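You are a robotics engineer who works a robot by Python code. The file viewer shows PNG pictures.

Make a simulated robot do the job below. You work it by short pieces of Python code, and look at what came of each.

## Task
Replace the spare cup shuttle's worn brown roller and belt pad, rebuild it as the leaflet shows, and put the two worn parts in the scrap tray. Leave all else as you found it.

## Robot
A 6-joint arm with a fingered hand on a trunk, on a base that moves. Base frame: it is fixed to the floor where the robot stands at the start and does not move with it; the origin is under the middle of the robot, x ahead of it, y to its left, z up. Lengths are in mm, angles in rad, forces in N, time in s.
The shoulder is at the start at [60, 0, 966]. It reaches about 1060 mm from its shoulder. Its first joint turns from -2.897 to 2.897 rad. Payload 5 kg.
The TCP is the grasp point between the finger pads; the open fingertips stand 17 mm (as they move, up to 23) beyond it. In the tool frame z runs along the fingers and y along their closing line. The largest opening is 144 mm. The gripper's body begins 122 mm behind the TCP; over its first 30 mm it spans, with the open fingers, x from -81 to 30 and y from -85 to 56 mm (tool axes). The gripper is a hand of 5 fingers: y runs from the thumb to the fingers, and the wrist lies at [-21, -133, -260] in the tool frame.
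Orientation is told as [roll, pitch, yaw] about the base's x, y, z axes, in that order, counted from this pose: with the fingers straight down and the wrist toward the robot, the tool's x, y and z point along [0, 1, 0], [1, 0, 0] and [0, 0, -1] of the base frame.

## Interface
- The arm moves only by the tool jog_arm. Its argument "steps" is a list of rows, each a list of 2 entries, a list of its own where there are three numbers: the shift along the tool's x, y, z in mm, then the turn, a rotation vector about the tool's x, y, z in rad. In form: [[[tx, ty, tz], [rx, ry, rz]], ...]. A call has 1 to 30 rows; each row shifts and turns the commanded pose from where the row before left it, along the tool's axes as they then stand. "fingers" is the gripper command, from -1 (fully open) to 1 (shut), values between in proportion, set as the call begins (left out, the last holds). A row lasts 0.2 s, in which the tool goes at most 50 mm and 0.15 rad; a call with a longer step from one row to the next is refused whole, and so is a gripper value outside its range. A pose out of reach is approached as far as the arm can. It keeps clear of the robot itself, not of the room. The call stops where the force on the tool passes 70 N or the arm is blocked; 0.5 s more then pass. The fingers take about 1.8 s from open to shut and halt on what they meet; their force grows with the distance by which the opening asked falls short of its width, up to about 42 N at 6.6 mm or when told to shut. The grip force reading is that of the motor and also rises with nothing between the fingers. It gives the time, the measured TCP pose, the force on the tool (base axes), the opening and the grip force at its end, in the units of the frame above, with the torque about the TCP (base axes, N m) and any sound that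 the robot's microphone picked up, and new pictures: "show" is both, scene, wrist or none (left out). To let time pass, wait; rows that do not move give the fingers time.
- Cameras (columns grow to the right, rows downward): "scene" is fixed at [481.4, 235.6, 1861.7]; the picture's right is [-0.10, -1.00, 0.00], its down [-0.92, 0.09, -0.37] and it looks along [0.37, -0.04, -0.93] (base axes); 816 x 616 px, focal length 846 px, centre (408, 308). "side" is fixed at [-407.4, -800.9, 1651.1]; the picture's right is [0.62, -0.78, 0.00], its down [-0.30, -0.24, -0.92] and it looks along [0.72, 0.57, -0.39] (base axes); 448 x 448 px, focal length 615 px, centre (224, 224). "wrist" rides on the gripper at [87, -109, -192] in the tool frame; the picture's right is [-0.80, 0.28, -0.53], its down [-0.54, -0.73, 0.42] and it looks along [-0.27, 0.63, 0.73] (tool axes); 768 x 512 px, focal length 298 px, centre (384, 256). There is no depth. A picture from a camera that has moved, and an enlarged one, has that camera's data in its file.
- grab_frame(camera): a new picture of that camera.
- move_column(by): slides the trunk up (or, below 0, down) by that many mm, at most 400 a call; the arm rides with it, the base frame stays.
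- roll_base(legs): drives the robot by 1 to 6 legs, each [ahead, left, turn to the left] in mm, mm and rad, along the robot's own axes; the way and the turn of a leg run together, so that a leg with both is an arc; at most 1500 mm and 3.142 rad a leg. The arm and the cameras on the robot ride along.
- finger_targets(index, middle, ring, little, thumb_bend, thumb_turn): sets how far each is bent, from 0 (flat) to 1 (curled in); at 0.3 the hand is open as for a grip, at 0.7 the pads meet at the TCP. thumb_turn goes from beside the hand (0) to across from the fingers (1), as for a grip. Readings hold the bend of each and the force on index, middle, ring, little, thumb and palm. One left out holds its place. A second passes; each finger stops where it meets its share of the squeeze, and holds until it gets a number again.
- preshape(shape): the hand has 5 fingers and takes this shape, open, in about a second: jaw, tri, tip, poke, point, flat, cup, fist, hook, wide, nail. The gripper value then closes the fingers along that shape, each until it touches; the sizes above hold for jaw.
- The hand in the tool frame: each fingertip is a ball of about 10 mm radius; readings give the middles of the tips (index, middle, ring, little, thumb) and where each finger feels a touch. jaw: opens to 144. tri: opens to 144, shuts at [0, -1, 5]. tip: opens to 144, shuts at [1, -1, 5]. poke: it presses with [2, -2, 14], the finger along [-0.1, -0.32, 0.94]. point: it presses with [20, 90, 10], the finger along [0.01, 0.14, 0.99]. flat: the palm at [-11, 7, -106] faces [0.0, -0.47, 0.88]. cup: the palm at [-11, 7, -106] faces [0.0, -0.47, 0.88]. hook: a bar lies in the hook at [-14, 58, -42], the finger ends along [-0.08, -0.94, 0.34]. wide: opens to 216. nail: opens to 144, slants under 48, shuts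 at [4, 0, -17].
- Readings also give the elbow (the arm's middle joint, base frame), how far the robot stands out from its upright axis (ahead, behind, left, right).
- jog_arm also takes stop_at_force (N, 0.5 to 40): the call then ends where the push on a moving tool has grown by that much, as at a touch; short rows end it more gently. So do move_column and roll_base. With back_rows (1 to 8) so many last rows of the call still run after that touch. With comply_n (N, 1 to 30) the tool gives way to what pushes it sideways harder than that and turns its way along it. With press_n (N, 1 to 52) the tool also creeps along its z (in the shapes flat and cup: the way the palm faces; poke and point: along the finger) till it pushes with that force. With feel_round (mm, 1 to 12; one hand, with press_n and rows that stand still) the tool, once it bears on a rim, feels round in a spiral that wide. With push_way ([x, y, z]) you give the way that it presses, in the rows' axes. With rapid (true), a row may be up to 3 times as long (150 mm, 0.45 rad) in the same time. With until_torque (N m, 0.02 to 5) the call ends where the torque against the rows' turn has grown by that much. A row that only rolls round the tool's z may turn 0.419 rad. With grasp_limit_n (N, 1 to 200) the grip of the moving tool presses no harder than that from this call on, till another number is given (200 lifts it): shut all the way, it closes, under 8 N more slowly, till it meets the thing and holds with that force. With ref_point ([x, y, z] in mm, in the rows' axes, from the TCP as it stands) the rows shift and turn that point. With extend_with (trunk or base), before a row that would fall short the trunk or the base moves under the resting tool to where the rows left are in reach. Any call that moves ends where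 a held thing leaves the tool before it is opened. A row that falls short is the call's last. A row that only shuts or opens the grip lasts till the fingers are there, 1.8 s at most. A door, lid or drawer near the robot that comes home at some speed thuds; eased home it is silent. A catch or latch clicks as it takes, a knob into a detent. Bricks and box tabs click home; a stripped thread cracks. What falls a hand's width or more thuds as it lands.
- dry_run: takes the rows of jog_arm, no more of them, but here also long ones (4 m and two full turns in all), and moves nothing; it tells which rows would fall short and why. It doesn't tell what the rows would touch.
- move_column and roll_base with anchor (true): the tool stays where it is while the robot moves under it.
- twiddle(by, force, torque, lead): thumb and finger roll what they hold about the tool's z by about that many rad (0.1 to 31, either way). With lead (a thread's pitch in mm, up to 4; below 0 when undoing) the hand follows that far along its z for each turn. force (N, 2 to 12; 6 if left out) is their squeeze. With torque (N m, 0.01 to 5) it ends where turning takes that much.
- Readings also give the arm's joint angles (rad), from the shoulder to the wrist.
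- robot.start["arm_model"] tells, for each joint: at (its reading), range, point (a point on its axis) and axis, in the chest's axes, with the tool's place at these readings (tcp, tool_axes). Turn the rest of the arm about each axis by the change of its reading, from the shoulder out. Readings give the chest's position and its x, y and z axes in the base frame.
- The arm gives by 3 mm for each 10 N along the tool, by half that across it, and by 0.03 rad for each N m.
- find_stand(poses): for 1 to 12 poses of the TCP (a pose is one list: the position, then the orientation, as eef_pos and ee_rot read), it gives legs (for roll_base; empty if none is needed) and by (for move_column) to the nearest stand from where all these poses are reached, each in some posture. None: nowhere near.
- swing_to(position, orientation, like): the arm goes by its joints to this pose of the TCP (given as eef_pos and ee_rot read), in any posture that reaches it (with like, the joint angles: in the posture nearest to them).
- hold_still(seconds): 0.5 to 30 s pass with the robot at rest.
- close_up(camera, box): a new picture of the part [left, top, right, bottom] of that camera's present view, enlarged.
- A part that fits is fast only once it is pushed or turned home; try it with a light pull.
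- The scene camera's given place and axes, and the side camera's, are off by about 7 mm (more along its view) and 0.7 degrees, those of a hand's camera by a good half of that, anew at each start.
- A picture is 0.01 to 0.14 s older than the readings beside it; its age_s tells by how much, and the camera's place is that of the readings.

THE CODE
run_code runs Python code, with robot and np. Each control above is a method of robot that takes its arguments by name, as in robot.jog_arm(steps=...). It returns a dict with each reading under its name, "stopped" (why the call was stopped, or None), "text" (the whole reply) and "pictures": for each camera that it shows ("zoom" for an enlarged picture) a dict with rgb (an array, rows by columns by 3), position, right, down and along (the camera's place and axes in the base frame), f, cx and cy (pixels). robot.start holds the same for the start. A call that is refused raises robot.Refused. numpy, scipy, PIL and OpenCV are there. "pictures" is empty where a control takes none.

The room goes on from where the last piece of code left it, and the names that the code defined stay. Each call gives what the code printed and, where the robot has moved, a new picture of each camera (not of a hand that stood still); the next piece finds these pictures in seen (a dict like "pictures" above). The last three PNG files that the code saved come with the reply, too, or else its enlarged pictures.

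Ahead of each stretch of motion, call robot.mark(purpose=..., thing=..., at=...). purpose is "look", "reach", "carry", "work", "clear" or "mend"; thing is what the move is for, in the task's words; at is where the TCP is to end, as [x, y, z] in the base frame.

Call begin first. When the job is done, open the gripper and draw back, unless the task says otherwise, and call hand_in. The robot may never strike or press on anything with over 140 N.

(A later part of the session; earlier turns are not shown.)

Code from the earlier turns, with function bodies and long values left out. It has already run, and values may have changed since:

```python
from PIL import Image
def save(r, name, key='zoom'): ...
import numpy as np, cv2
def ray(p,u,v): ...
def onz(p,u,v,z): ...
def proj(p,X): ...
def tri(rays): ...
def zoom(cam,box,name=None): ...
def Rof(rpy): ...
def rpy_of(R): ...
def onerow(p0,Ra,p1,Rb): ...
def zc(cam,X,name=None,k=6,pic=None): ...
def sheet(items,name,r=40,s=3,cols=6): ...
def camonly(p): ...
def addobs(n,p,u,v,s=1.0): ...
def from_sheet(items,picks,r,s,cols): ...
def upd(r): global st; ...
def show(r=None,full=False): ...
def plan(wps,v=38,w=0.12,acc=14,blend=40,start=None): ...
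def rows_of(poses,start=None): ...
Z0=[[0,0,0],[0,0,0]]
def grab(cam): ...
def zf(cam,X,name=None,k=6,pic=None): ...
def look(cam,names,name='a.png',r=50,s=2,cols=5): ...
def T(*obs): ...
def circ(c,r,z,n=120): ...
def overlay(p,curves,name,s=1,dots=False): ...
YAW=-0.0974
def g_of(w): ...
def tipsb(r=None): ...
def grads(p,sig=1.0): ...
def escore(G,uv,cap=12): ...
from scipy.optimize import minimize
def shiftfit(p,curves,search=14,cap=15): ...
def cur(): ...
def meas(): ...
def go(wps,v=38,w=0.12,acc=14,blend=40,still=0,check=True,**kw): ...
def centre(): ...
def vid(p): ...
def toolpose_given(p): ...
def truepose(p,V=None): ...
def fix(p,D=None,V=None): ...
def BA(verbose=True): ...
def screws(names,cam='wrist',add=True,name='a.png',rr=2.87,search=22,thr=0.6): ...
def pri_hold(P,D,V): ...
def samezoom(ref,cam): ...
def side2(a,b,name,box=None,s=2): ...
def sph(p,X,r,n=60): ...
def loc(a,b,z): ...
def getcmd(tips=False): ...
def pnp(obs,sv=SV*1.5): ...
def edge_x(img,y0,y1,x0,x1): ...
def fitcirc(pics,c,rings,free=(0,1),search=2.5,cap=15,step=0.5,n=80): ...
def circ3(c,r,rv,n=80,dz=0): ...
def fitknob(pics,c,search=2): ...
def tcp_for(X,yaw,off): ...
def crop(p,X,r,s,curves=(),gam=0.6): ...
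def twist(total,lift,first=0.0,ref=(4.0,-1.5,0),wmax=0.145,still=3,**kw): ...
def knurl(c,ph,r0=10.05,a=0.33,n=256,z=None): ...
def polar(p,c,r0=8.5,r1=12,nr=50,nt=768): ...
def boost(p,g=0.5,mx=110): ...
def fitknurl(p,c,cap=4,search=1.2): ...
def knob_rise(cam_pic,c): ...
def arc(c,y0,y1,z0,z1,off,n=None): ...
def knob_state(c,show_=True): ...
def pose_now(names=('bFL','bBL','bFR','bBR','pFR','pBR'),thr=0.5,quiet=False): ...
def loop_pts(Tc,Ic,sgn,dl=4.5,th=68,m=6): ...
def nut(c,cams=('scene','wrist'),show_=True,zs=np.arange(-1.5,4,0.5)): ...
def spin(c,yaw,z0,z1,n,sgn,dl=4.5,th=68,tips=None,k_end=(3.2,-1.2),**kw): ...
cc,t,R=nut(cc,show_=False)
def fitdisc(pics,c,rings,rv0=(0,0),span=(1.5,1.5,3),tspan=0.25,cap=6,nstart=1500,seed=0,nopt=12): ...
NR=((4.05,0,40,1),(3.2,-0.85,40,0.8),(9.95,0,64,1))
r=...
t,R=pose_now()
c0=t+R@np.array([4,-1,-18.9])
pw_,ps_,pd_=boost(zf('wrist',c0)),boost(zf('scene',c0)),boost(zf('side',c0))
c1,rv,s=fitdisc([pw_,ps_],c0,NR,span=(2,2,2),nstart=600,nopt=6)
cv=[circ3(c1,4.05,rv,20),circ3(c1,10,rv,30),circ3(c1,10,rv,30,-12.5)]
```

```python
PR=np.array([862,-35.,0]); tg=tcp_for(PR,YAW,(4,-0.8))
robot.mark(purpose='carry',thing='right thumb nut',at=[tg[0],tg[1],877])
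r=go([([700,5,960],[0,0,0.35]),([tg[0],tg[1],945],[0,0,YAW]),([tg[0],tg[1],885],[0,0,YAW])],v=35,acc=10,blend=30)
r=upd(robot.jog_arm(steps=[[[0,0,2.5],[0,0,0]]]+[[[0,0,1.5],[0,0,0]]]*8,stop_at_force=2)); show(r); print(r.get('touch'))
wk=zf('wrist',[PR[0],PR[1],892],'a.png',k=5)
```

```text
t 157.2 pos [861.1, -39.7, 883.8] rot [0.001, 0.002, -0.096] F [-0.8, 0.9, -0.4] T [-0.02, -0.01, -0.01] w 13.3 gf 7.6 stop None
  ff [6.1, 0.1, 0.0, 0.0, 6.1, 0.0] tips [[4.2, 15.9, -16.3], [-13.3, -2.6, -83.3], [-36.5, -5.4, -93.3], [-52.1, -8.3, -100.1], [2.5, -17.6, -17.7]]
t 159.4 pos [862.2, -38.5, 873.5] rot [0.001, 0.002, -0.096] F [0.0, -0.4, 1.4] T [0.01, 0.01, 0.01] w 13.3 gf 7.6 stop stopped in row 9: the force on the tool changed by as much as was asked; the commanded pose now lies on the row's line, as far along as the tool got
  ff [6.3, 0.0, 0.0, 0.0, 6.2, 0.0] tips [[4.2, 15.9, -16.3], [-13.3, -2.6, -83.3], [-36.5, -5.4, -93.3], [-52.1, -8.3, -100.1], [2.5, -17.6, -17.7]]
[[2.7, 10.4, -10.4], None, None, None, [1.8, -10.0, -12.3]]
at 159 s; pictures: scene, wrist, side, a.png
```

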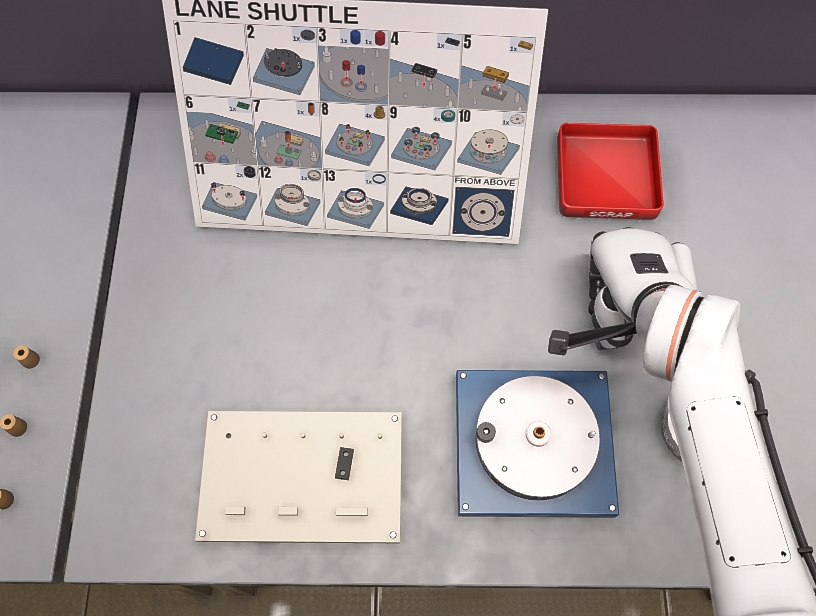

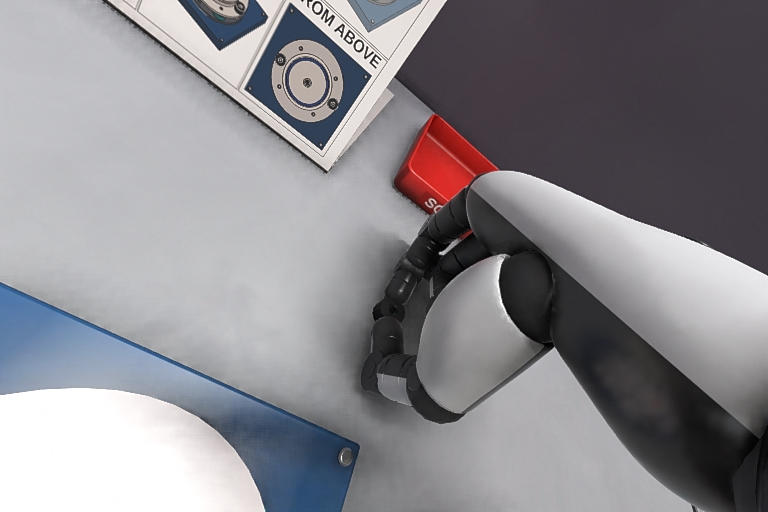

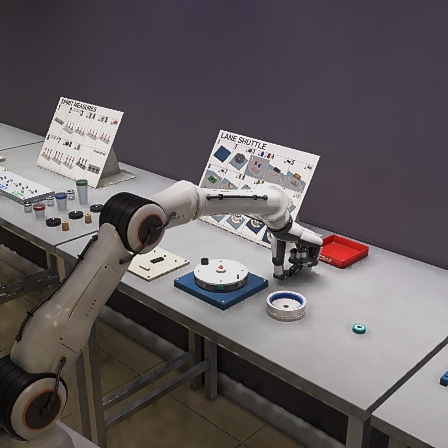

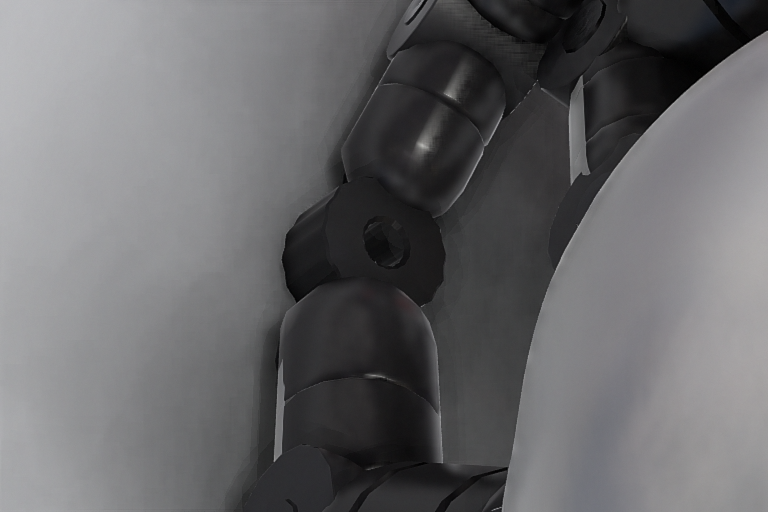

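```python
TABLE=880.3
robot.mark(purpose='clear',thing='right thumb nut',at=[tg[0],tg[1],930])
r=upd(robot.jog_arm(steps=[[[0,0,-0.5],[0,0,0]],Z0],fingers=g_of(28))); show(r)
axL=np.array([705.6,127.6,0]); tg2=tcp_for(axL,YAW,(3.2,-0.8))
robot.mark(purpose='reach',thing='left thumb nut',at=[tg2[0],tg2[1],922.5])
r=go([([tg[0],tg[1],960],[0,0,YAW]),([tg2[0],tg2[1],965],[0,0,YAW]),([tg2[0],tg2[1],940],[0,0,YAW])],v=35,acc=10,blend=30)
cc,t,R=nut(np.array([705.6,127.6,939.5]),cams=('side','wrist'),zs=np.arange(-1,1.1,0.5))
wk=zf('wrist',cc); print(knob_rise(wk,np.array([cc[0],cc[1],939.3])))
```

```text
t 161.1 pos [861.5, -40.0, 875.7] rot [0.001, 0.002, -0.096] F [0.4, -0.5, 1.0] T [-0.01, -0.04, 0.0] w 28.1 gf 0.0 stop None
  ff [0.1, 0.0, 0.1, 0.0, 0.1, 0.0] tips [[3.2, 24.4, -16.7], [-12.6, -5.3, -67.9], [-36.2, -10.7, -78.3], [-51.4, -12.0, -88.4], [2.7, -26.7, -16.9]]
t 164.1 pos [707.1, 125.7, 939.2] rot [-0.001, 0.002, -0.096] F [-0.2, 0.4, 0.0] T [-0.01, 0.02, 0.01] w 28.1 gf 0.0 stop None
  ff [0.0, 0.0, 0.0, 0.1, 0.0, 0.1] tips [[3.2, 24.4, -16.7], [-12.6, -5.3, -67.9], [-36.2, -10.7, -78.3], [-51.0, -10.8, -87.9], [2.4, -25.0, -18.3]]
['bFL', 'bBL', 'bFR', 'pFR', 'pBR'] true [706.87 126.21 939.65] [0.001, 0.0034, -0.0983] corr [ 1.17 -0.22  0.19] rms 0.75
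nut [705.89 127.75 940.55] 0.69 in tool [ 1.44 -1.14 -0.89]
(array([706.53, 127.15, 939.3 ]), 2.36, 0.04, np.float64(0.8), np.float64(0.99))
at 164 s; pictures: scene, wrist, side, a.png
```

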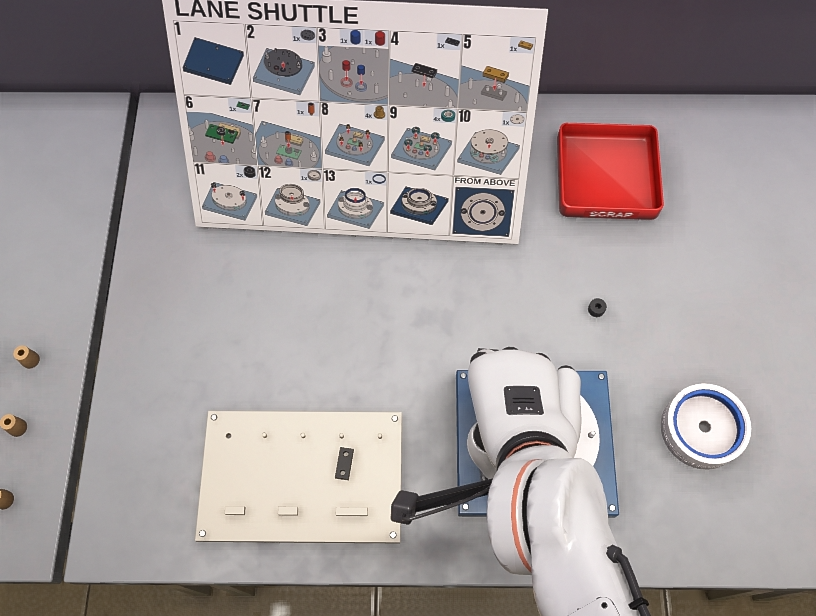

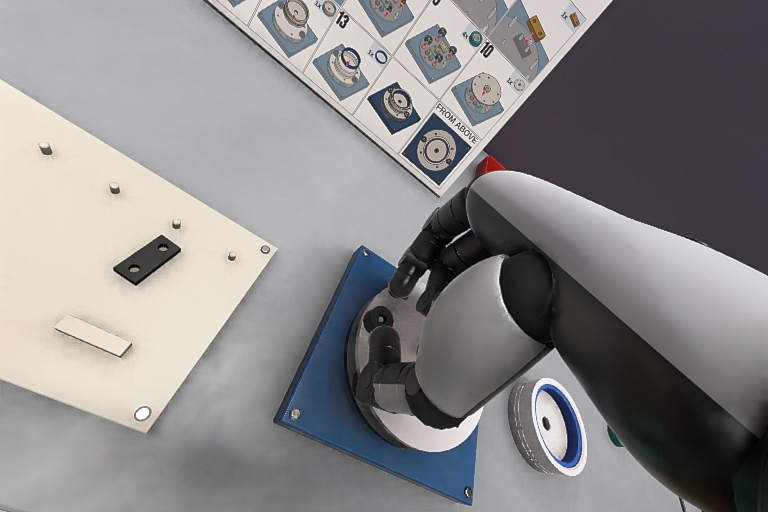

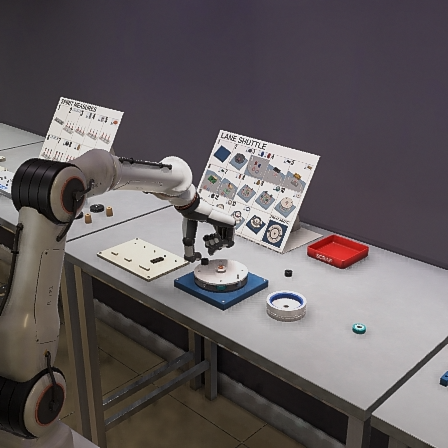

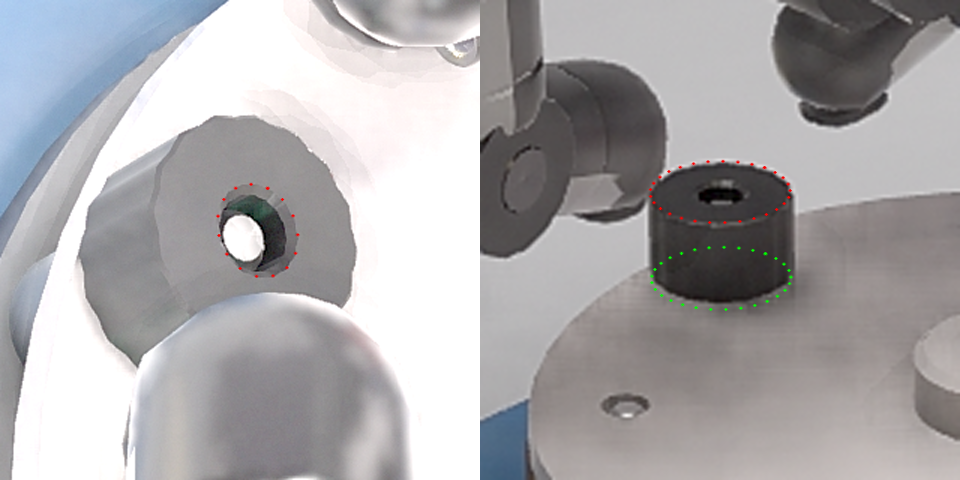

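```python
axL=np.array([705.8,127.5,0]); tg2=tcp_for(axL,YAW,(3.2,-1.0))
r=go([([tg2[0],tg2[1],922.8],[0,0,YAW])],v=6,acc=4,fingers=g_of(23))
robot.mark(purpose='work',thing='left thumb nut',at=[tg2[0],tg2[1],924])
cc=np.array([705.9,127.6,940.2]); zc_=922.2
for i in range(3):
    z0=cc[2]; z1=max(922.2,cc[2]+1.0-20.5)
    r=spin(axL,YAW,zc_,z1,2,+1); zc_=z1
    cc,t,R=nut(cc+[0,0,0.3],cams=('side','wrist'),zs=np.arange(-0.5,2.6,0.5))
    if cc[2]-z0<0.4 or r['stopped'] or cc[2]>944.3: break
```

```text
t 165.4 pos [707.1, 125.2, 923.8] rot [0.001, 0.002, -0.096] F [-0.6, -0.1, 0.1] T [-0.03, 0.01, 0.01] w 22.4 gf 0.1 stop None
  ff [0.1, 0.0, 0.0, 0.1, 0.1, 0.1] tips [[4.8, 21.8, -15.2], [-12.1, -5.4, -66.8], [-34.8, -9.9, -77.4], [-51.3, -11.9, -87.6], [2.3, -23.4, -16.9]]
t 171.9 pos [706.7, 124.0, 921.5] rot [0.001, 0.004, -0.096] F [-0.5, 0.7, -1.1] T [-0.02, -0.03, -0.01] w 20.9 gf 0.1 stop None
  ff [0.5, 0.0, 0.0, 0.1, 0.1, 0.0] tips [[3.7, 18.0, -17.1], [-12.1, -5.4, -66.8], [-34.8, -9.9, -77.4], [-51.3, -11.9, -87.6], [3.3, -21.9, -18.3]]
['bFL', 'bBL', 'bFR', 'pFR', 'pBR'] true [706.82 124.71 922.92] [0.0025, 0.0046, -0.098] corr [-0.13 -0.45  0.24] rms 0.8
nut [705.02 127.78 941.97] 0.7 in tool [  2.92  -2.18 -19.03]
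t 178.4 pos [706.4, 126.1, 921.8] rot [0.001, 0.004, -0.096] F [0.1, -0.1, -0.3] T [0.0, -0.01, 0.04] w 22.1 gf 0.1 stop None
  ff [0.0, 0.0, 0.1, 0.0, 0.0, 0.0] tips [[4.0, 21.2, -16.4], [-12.1, -5.4, -66.8], [-34.8, -9.9, -77.4], [-51.3, -11.9, -87.6], [3.3, -21.9, -18.3]]
['bFL', 'bBL', 'bFR', 'pFR', 'pBR'] true [707.01 126.16 922.79] [0.0025, 0.0047, -0.0981] corr [-0.11  0.3   0.55] rms 0.64
nut [705.42 127.43 942.38] 0.7 in tool [  1.16  -1.8  -19.58]
t 184.9 pos [706.4, 123.8, 922.8] rot [0.001, 0.004, -0.096] F [0.2, -0.2, 0.1] T [-0.01, -0.01, 0.01] w 21.1 gf 0.0 stop None
  ff [0.5, 0.0, 0.0, 0.1, 0.2, 0.0] tips [[3.5, 18.2, -17.1], [-12.1, -5.4, -66.8], [-34.8, -9.9, -77.4], [-51.3, -11.9, -87.6], [3.3, -21.9, -18.3]]
['bFL', 'bBL', 'bFR', 'pFR', 'pBR'] true [706.56 124.15 923.29] [0.0027, 0.0051, -0.0985] corr [-0.26 -1.44  0.86] rms 0.71
nut [705.3  127.61 943.78] 0.68 in tool [  3.38  -1.69 -20.47]
at 185 s; pictures: scene, wrist, side, a.png
```

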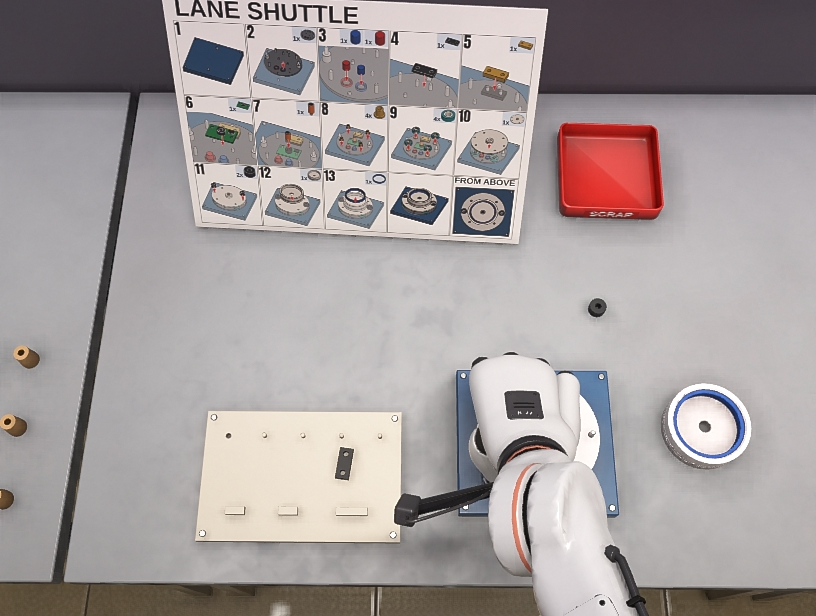

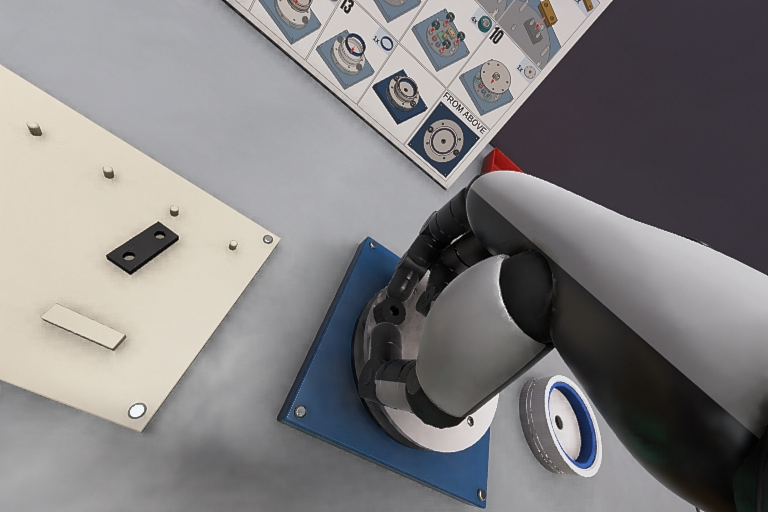

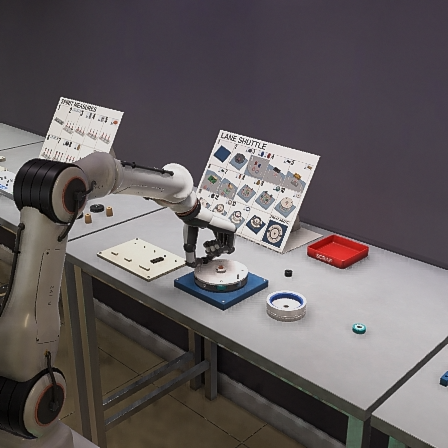

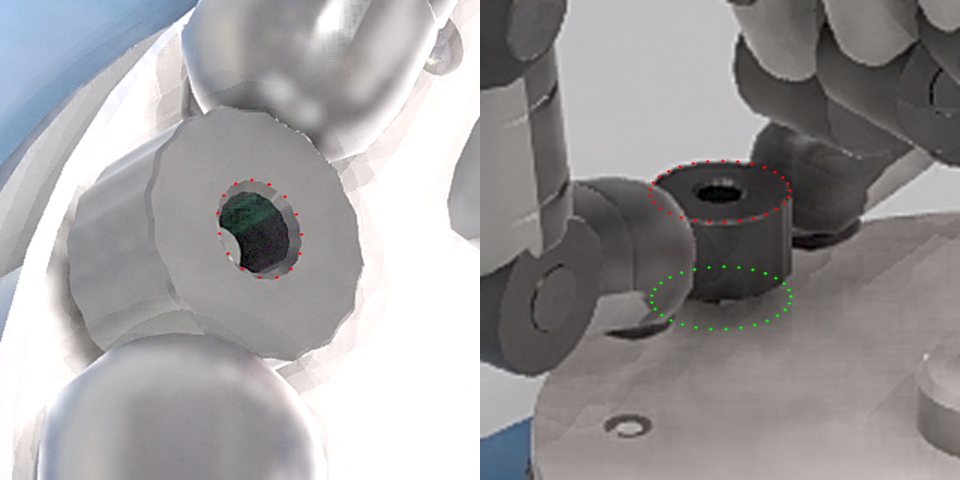

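```python
r=spin(axL,YAW,zc_,924.0,1,+1,k_end=(3.5,-1.0))
cc,t,R=nut(cc,cams=('side','wrist'),zs=np.arange(-0.5,2.6,0.5),show_=False)
r=upd(robot.jog_arm(steps=[Z0]*5,fingers=1,grasp_limit_n=8)); show(r); print(r.get('touch'))
robot.mark(purpose='carry',thing='left thumb nut',at=[870,55,875])
r=upd(robot.jog_arm(steps=[[[0,0,-1.5],[0,0,-0.04]]]*2+[[[0,0,-2],[0,0,-0.04]]]*4,stop_at_force=4,ref_point=[3.7,-1,0])); show(r); print(r.get('touch'))
t,R=pose_now(); c0=t+R@np.array([4,-1,-19])
pw_,pd_=boost(zf('wrist',c0)),boost(zf('side',c0))
Image.fromarray(np.hstack([crop(pw_,c0-[0,0,3],160,1.5,gam=1),crop(pd_,c0-[0,0,10],80,3,gam=1)])).save('a.png')
```

```text
t 188.7 pos [706.3, 124.4, 923.6] rot [0.001, 0.002, -0.096] F [0.1, 0.0, 0.4] T [0.01, -0.01, -0.02] w 22.4 gf 0.2 stop None
  ff [0.0, 0.0, 0.0, 0.0, 0.0, 0.0] tips [[2.9, 21.8, -15.9], [-12.1, -5.4, -66.8], [-34.8, -9.9, -77.4], [-51.3, -11.9, -87.6], [3.3, -21.9, -18.3]]
['bFL', 'bBL', 'bFR', 'pFR', 'pBR'] true [705.98 124.78 925.45] [0.0023, 0.0038, -0.0983] corr [ 0.38 -0.04 -1.06] rms 0.81
nut [704.72 127.64 944.19] 0.7 in tool [  2.76  -1.6  -18.73]
t 190.5 pos [706.5, 124.4, 923.7] rot [0.001, 0.002, -0.096] F [0.6, -0.1, -0.3] T [-0.01, -0.01, -0.01] w 15.7 gf 7.6 stop None
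  ff [6.4, 0.1, 0.0, 0.0, 6.4, 0.1] tips [[3.9, 16.8, -15.8], [-12.3, -4.0, -83.4], [-35.7, -7.7, -91.6], [-51.6, -8.4, -100.5], [2.8, -19.0, -17.9]]
[[4.8, 10.2, -15.4], None, None, None, [2.0, -11.6, -18.2]]
t 192.2 pos [708.0, 125.5, 934.9] rot [-0.006, -0.002, 0.142] F [0.0, -0.8, -0.5] T [-0.03, 0.04, -0.02] w 15.6 gf 8.1 stop None
  ff [6.6, 0.0, 0.0, 0.0, 6.5, 0.0] tips [[3.9, 16.8, -15.8], [-12.7, -3.2, -83.3], [-35.0, -7.6, -92.6], [-53.0, -7.6, -100.5], [2.8, -19.0, -17.9]]
[[4.9, 10.8, -16.1], None, None, None, [1.5, -10.7, -17.8]]
['bFL', 'bBL', 'pFR', 'pBR'] true [707.91 125.01 934.91] [-0.0008, -0.0008, 0.1415] corr [-0.42  0.3  -1.93] rms 0.57
at 192 s; pictures: scene, wrist, side, a.png
```

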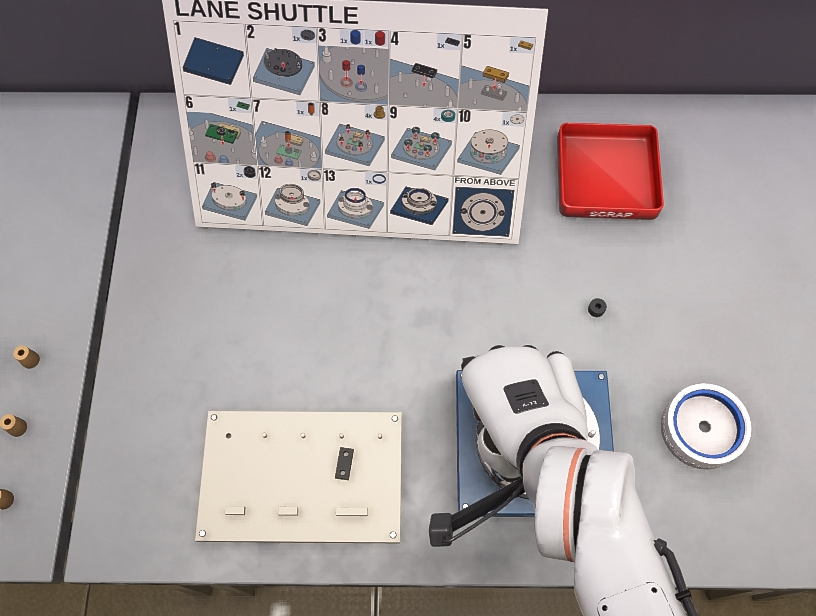

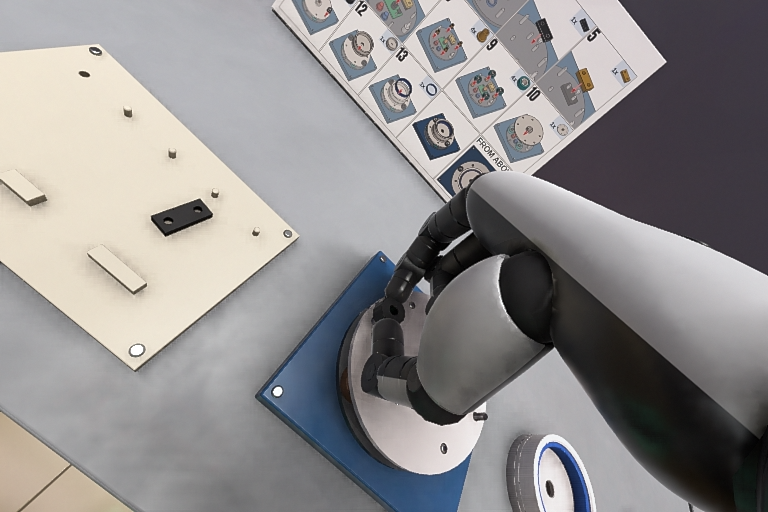

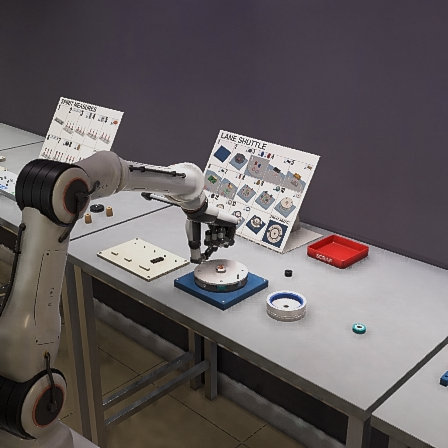

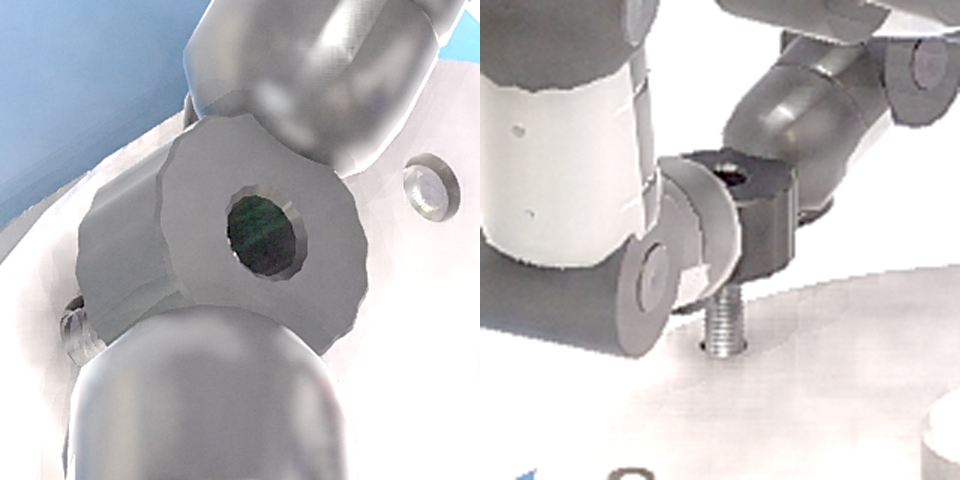

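```python
PL=np.array([868,45.,0]); tg=tcp_for(PL,YAW,(3.6,-0.8))
r=go([([712,124,960],[0,0,0.12]),([tg[0],tg[1],945],[0,0,YAW]),([tg[0],tg[1],881],[0,0,YAW])],v=35,acc=10,blend=30)
r=upd(robot.jog_arm(steps=[[[0,0,2],[0,0,0]]]+[[[0,0,1.5],[0,0,0]]]*7,stop_at_force=2)); show(r); print(r.get('touch'))
wk=zf('wrist',[PL[0],PL[1],892],'a.png',k=5)
CS2=zf('scene',loc(0,0,930),'b.png',k=5); CSd2=zf('side',loc(0,0,925),k=6); overlay(CSd2,[],'c.png',s=2)
```

```text
t 194.8 pos [867.1, 42.6, 881.5] rot [0.001, 0.001, -0.094] F [0.2, 0.1, 0.8] T [0.0, 0.04, 0.03] w 15.6 gf 8.4 stop None
  ff [6.5, 0.0, 0.0, 0.0, 6.4, 0.1] tips [[3.9, 16.8, -15.8], [-12.7, -3.2, -83.3], [-35.0, -7.6, -92.6], [-53.0, -7.6, -100.5], [2.8, -19.0, -17.9]]
t 196.6 pos [867.6, 41.0, 872.5] rot [0.001, 0.001, -0.094] F [-0.3, 0.0, 1.2] T [-0.03, -0.01, -0.01] w 16.0 gf 8.4 stop stopped in row 7: the force on the tool changed by as much as was asked; the commanded pose now lies on the row's line, as far along as the tool got
  ff [7.4, 0.0, 0.0, 0.1, 6.5, 0.1] tips [[3.9, 16.8, -15.8], [-12.7, -3.2, -83.3], [-35.6, -6.3, -92.3], [-53.0, -7.6, -100.5], [4.1, -20.3, -18.4]]
[[6.1, 10.0, -14.5], None, None, None, [3.0, -11.2, -18.6]]
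at 197 s; pictures: scene, wrist, side, a.png, b.png, c.png
```

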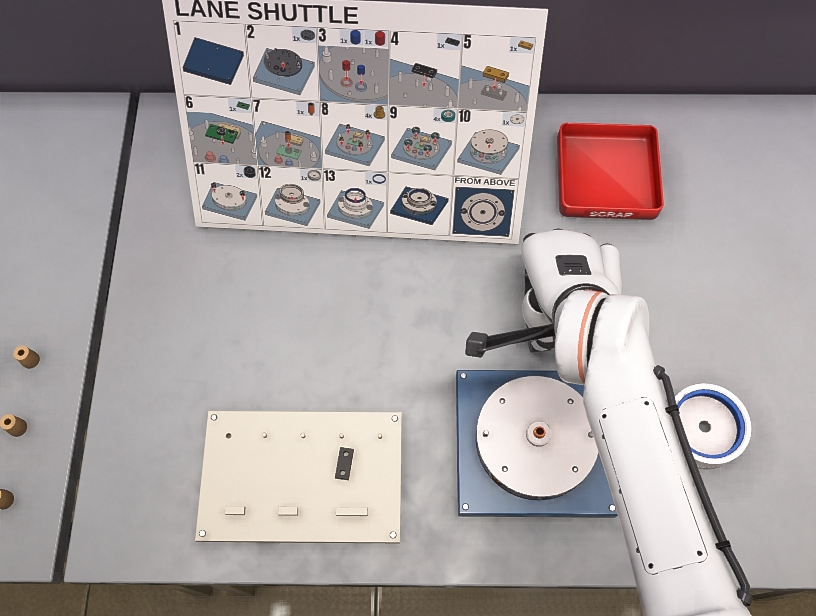

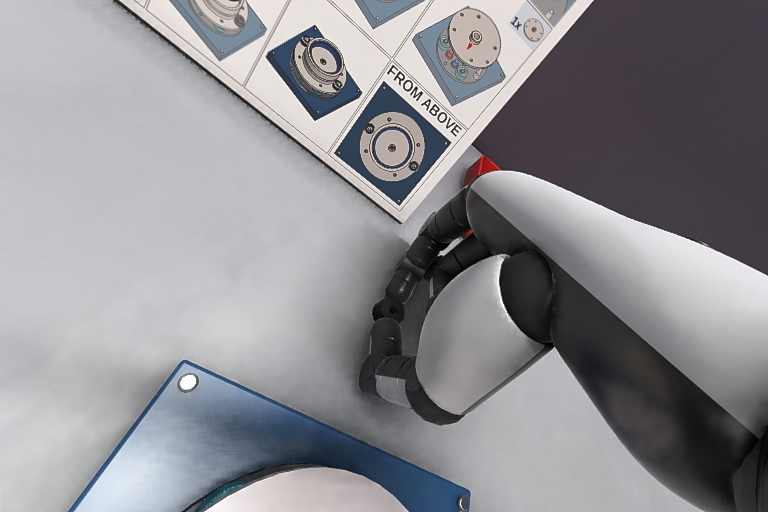

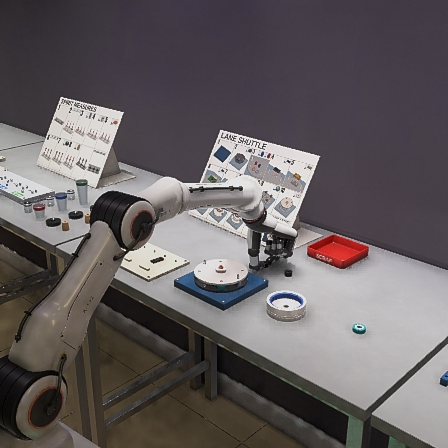

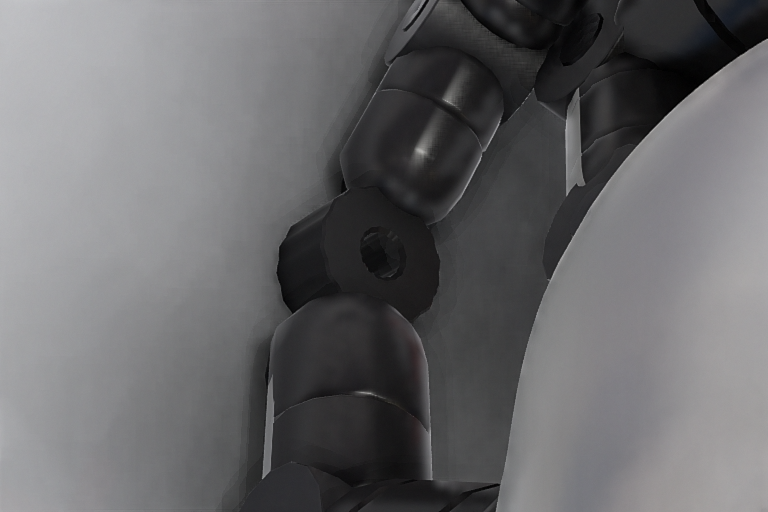

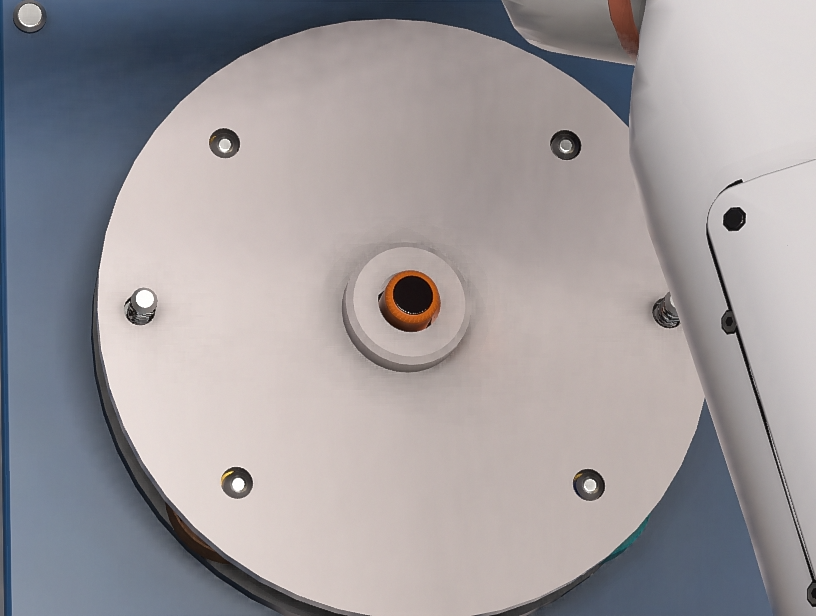

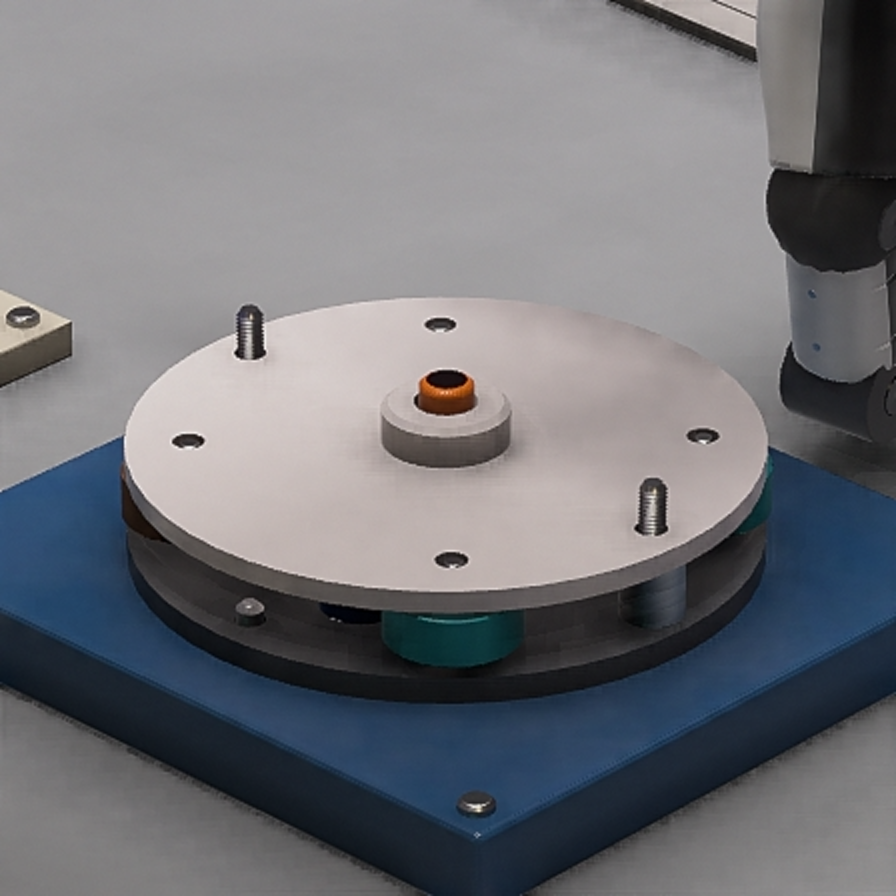

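```python
def fitcirc_r(pics,c,r,free=(0,1,2),search=1.5,cap=10):
    best=None
    for rr in r:
        cc,s=fitcirc(pics,c,[(rr,0)],free=free,search=search,cap=cap)
        if best is None or s>best[2]: best=(cc,rr,s)
    return best
print('cover',fitcirc_r([CS2,CSd2],loc(0,0,926.7),[68.6,68.8,69.0]))
print('boss top',fitcirc_r([CS2,CSd2],loc(0,0,935),[12,12.2,12.4,12.6],cap=4))
print('boss foot',fitcirc_r([CS2,CSd2],loc(0,0,926.7),[13.6,13.8,14,14.2]))
print('sensor',fitcirc_r([CS2,CSd2],loc(0,0,941.5),[4.2,4.4,4.6]))
cv_,_=fitcirc([CS2,CSd2],loc(0,0,926.7),[(68.8,0)],free=(0,1,2),search=1.5)
robot.mark(purpose='clear',thing='left thumb nut',at=[tg[0],tg[1],930])
r=upd(robot.jog_arm(steps=[[[0,0,-0.8],[0,0,0]],Z0],fingers=g_of(38))); show(r)
BOFF=(3.2,-1.0); tg2=tcp_for(cv_,YAW,BOFF)
robot.mark(purpose='reach',thing='cover',at=[tg2[0],tg2[1],921])
r=go([([tg[0],tg[1],962],[0,0,YAW]),([tg2[0],tg2[1],965],[0,0,YAW]),([tg2[0],tg2[1],941],[0,0,YAW])],v=35,acc=10,blend=30)
t,R=pose_now(); print('boss in tool',R.T@(cv_-t))
wk=zf('wrist',cv_+[0,0,8],'a.png',k=4)
```

```text
cover (array([700.05,  68.83, 927.14]), 68.8, np.float64(0.7959279517916544))
boss top (array([700.09,  68.86, 936.12]), 12.4, np.float64(0.7280398828071998))
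boss foot (array([700.18,  68.82, 926.91]), 14, np.float64(0.5973658785905431))
sensor (array([700.38,  68.67, 941.3 ]), 4.4, np.float64(0.9933212723905835))
t 198.3 pos [868.1, 41.4, 874.2] rot [0.001, 0.001, -0.094] F [-0.2, 0.3, -0.3] T [0.01, 0.0, 0.0] w 37.7 gf 0.1 stop None
  ff [0.0, 0.1, 0.0, 0.0, 0.0, 0.1] tips [[3.1, 29.5, -16.6], [-11.4, -6.6, -67.3], [-34.8, -10.8, -78.1], [-51.2, -11.5, -87.4], [3.6, -31.0, -17.7]]
t 200.8 pos [701.5, 65.1, 940.8] rot [0.001, 0.001, -0.094] F [0.0, 0.0, -0.2] T [0.0, -0.02, -0.01] w 37.7 gf 0.2 stop None
  ff [0.0, 0.0, 0.0, 0.1, 0.1, 0.1] tips [[3.1, 29.5, -16.6], [-11.4, -6.6, -67.3], [-34.2, -10.5, -77.4], [-51.2, -11.5, -87.4], [3.6, -31.0, -17.7]]
['bFL', 'bBL', 'bFR', 'pFR', 'pBR'] true [701.78  66.77 941.28] [-0.0002, 0.0004, -0.0966] corr [-0.42  0.23  0.41] rms 0.93
boss in tool [ 1.9  -1.91 14.17]
at 201 s; pictures: scene, wrist, side, a.png
```

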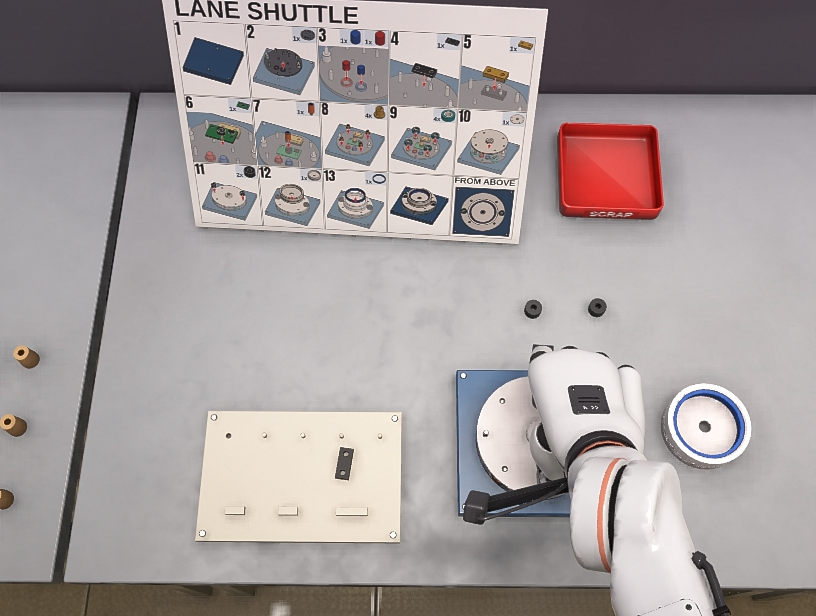

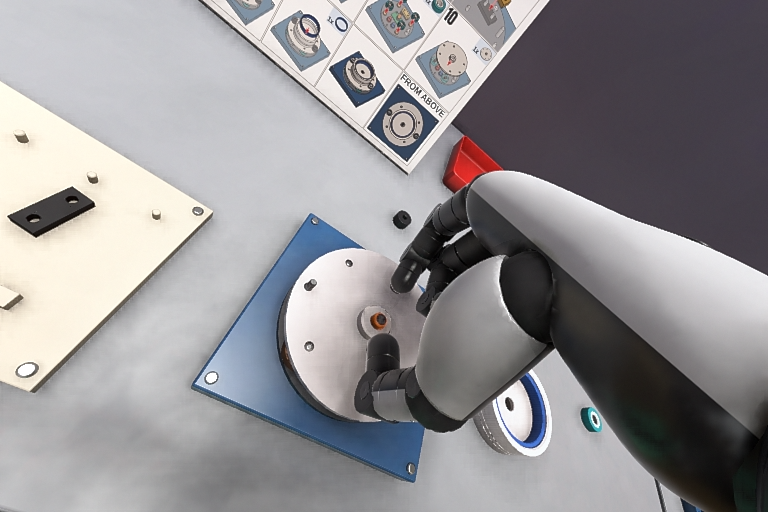

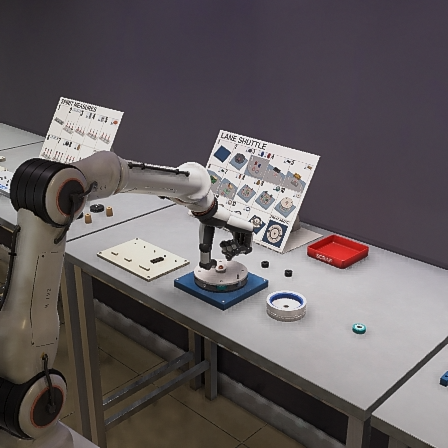

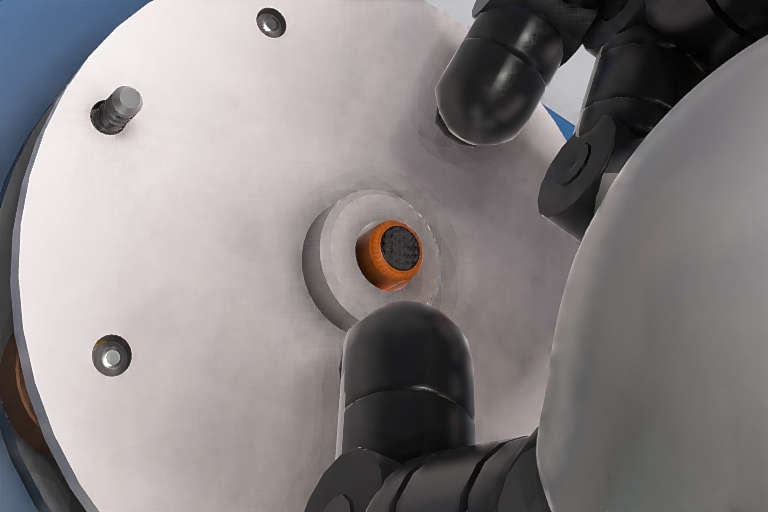

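```python
r=upd(robot.jog_arm(steps=[[[-0.9,-0.4,4],[0,0,0]],[[-0.6,-0.3,5],[0,0,0]],[[0,0,5],[0,0,0]]]+[[[0,0,2],[0,0,0]]]*6,stop_at_force=2.5)); show(r); print(r.get('touch'))
r=upd(robot.jog_arm(steps=[Z0]*6,fingers=1,grasp_limit_n=14,press_n=2.5)); show(r); print(r.get('touch'),r.get('mean force'))
t,R=pose_now(); print('boss in tool',R.T@(cv_-t)); CV_GRIP=dict(true=(t,R),cmd=getcmd())
wk=zf('wrist',cv_+[0,0,8],'a.png',k=4); sa=zf('side',loc(0,0,925),k=6); overlay(sa,[],'c.png',s=2)
```

```text
t 203.2 pos [699.4, 64.5, 920.1] rot [0.001, -0.001, -0.094] F [-1.2, 0.9, 1.8] T [-0.03, -0.07, 0.0] w 37.8 gf 0.2 stop stopped in row 9: the force on the tool changed by as much as was asked; the commanded pose now lies on the row's line, as far along as the tool got
  ff [2.1, 0.0, 0.1, 0.0, 0.0, 0.1] tips [[3.1, 29.5, -16.6], [-11.4, -6.6, -67.3], [-34.2, -10.5, -77.4], [-51.2, -11.5, -87.4], [3.6, -31.0, -17.7]]
[[6.9, 23.9, -4.2], None, None, None, None]
t 205.7 pos [699.1, 64.7, 920.1] rot [0.001, 0.001, -0.094] F [0.5, -0.3, 2.9] T [0.02, 0.0, 0.0] w 21.7 gf 5.1 stop None
  ff [5.6, 0.1, 0.0, 0.0, 3.5, 0.1] tips [[3.8, 20.6, -15.9], [-12.2, -5.0, -73.3], [-34.7, -10.2, -84.3], [-51.6, -10.9, -93.2], [2.7, -23.2, -17.8]]
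[[6.1, 14.2, -12.2], None, None, None, [5.4, -14.6, -12.8]] [0.71, -1.07, 2.52]
['bFL', 'bBL', 'bFR', 'pFR', 'pBR'] true [700.3   65.03 921.36] [0.0005, -0.0009, -0.0971] corr [ 0.38 -0.51  1.29] rms 0.88
boss in tool [ 3.77 -0.61 -5.74]
at 206 s; pictures: scene, wrist, side, a.png, c.png
```

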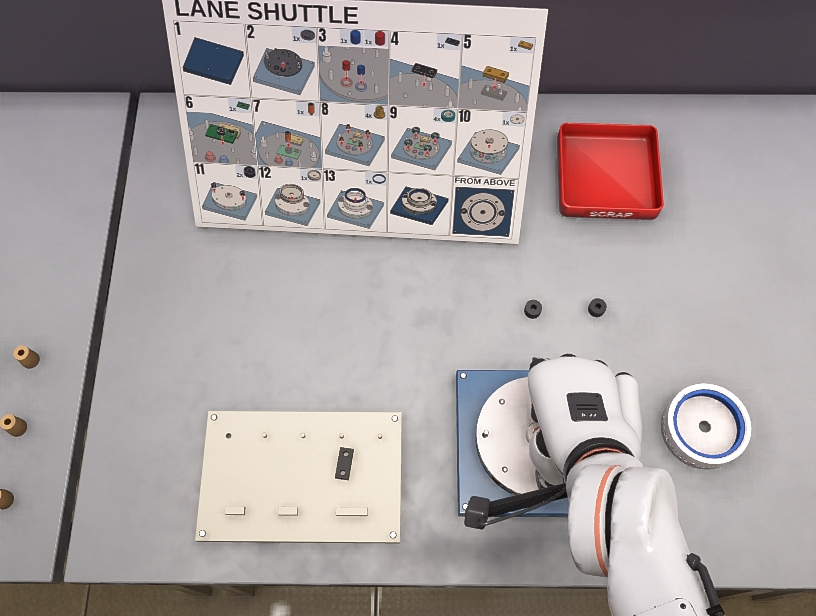

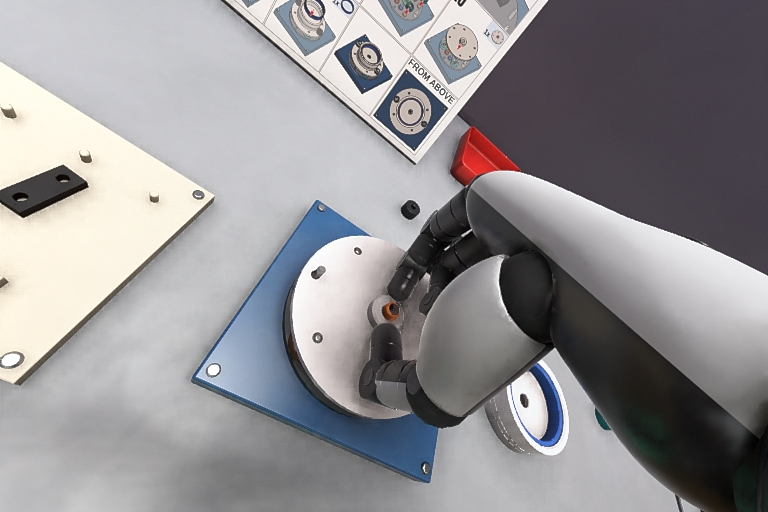

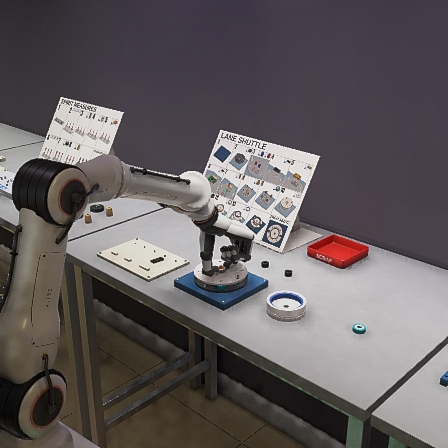

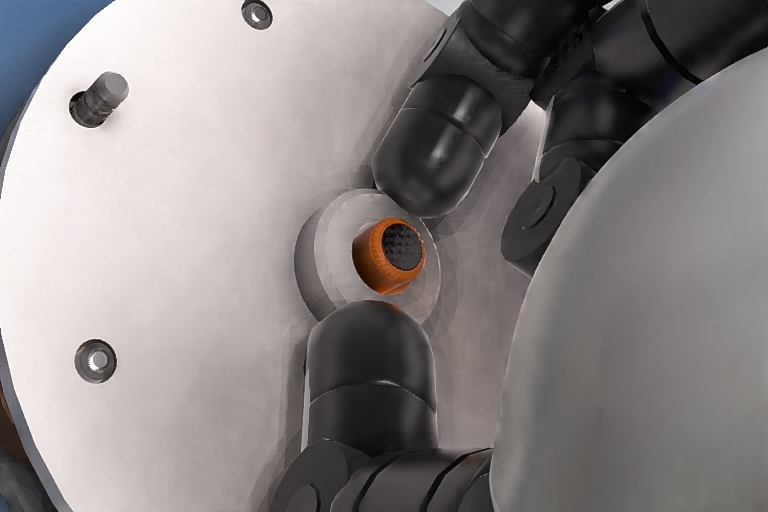

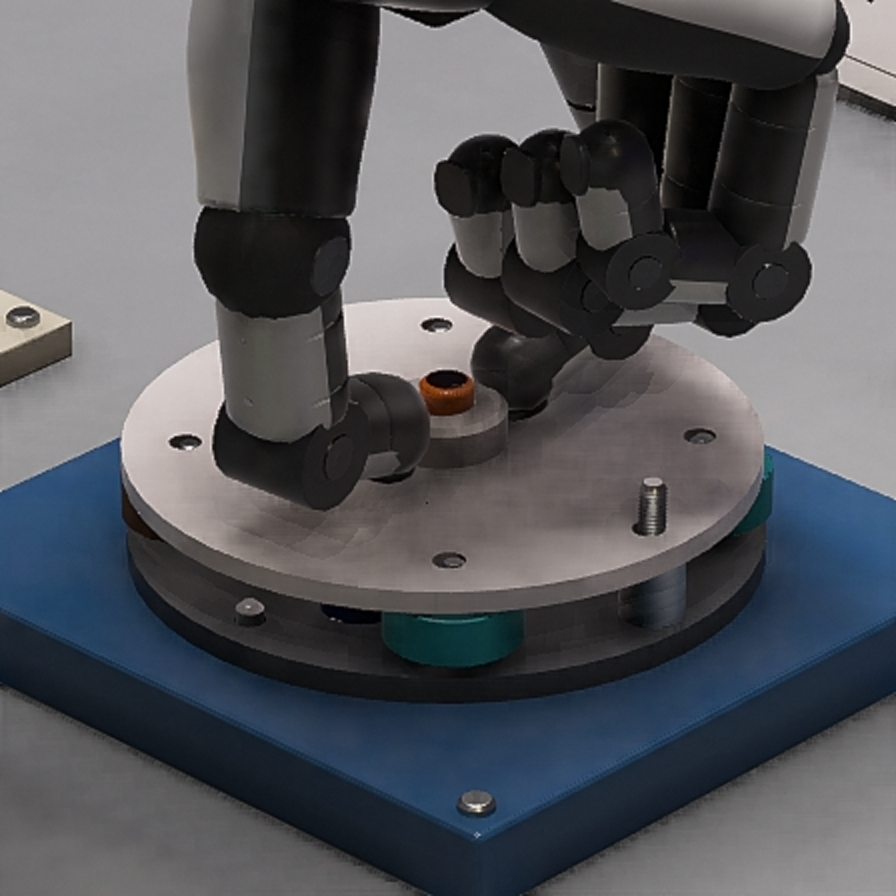

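```python
robot.mark(purpose='carry',thing='cover',at=[850,225,880])
r=upd(robot.jog_arm(steps=[Z0,Z0,[[0,0,-2],[0,0,0]],[[0,0,-3],[0,0,0]],[[0,0,-2],[0,0,0]],Z0,Z0],grasp_limit_n=16)); show(r); print(r.get('touch'),r.get('mean force'))
wk=zf('wrist',cv_+[0,0,12],'a.png',k=4); sb=samezoom(sa,'side'); overlay(sb,[],'c.png',s=2)
```

```text
t 207.6 pos [700.8, 65.2, 925.6] rot [0.001, 0.001, -0.094] F [0.6, -1.0, 0.4] T [0.01, -0.01, -0.02] w 17.5 gf 11.6 stop None
  ff [8.5, 0.1, 0.0, 0.1, 7.9, 0.0] tips [[3.7, 18.7, -14.5], [-11.6, -5.1, -77.3], [-35.6, -7.8, -86.7], [-51.4, -9.5, -95.8], [2.5, -22.4, -16.7]]
[[4.3, 12.0, -5.7], None, None, None, [4.4, -15.3, -7.5]] [0.11, -0.87, -0.79]
at 208 s; pictures: scene, wrist, side, a.png, c.png
```

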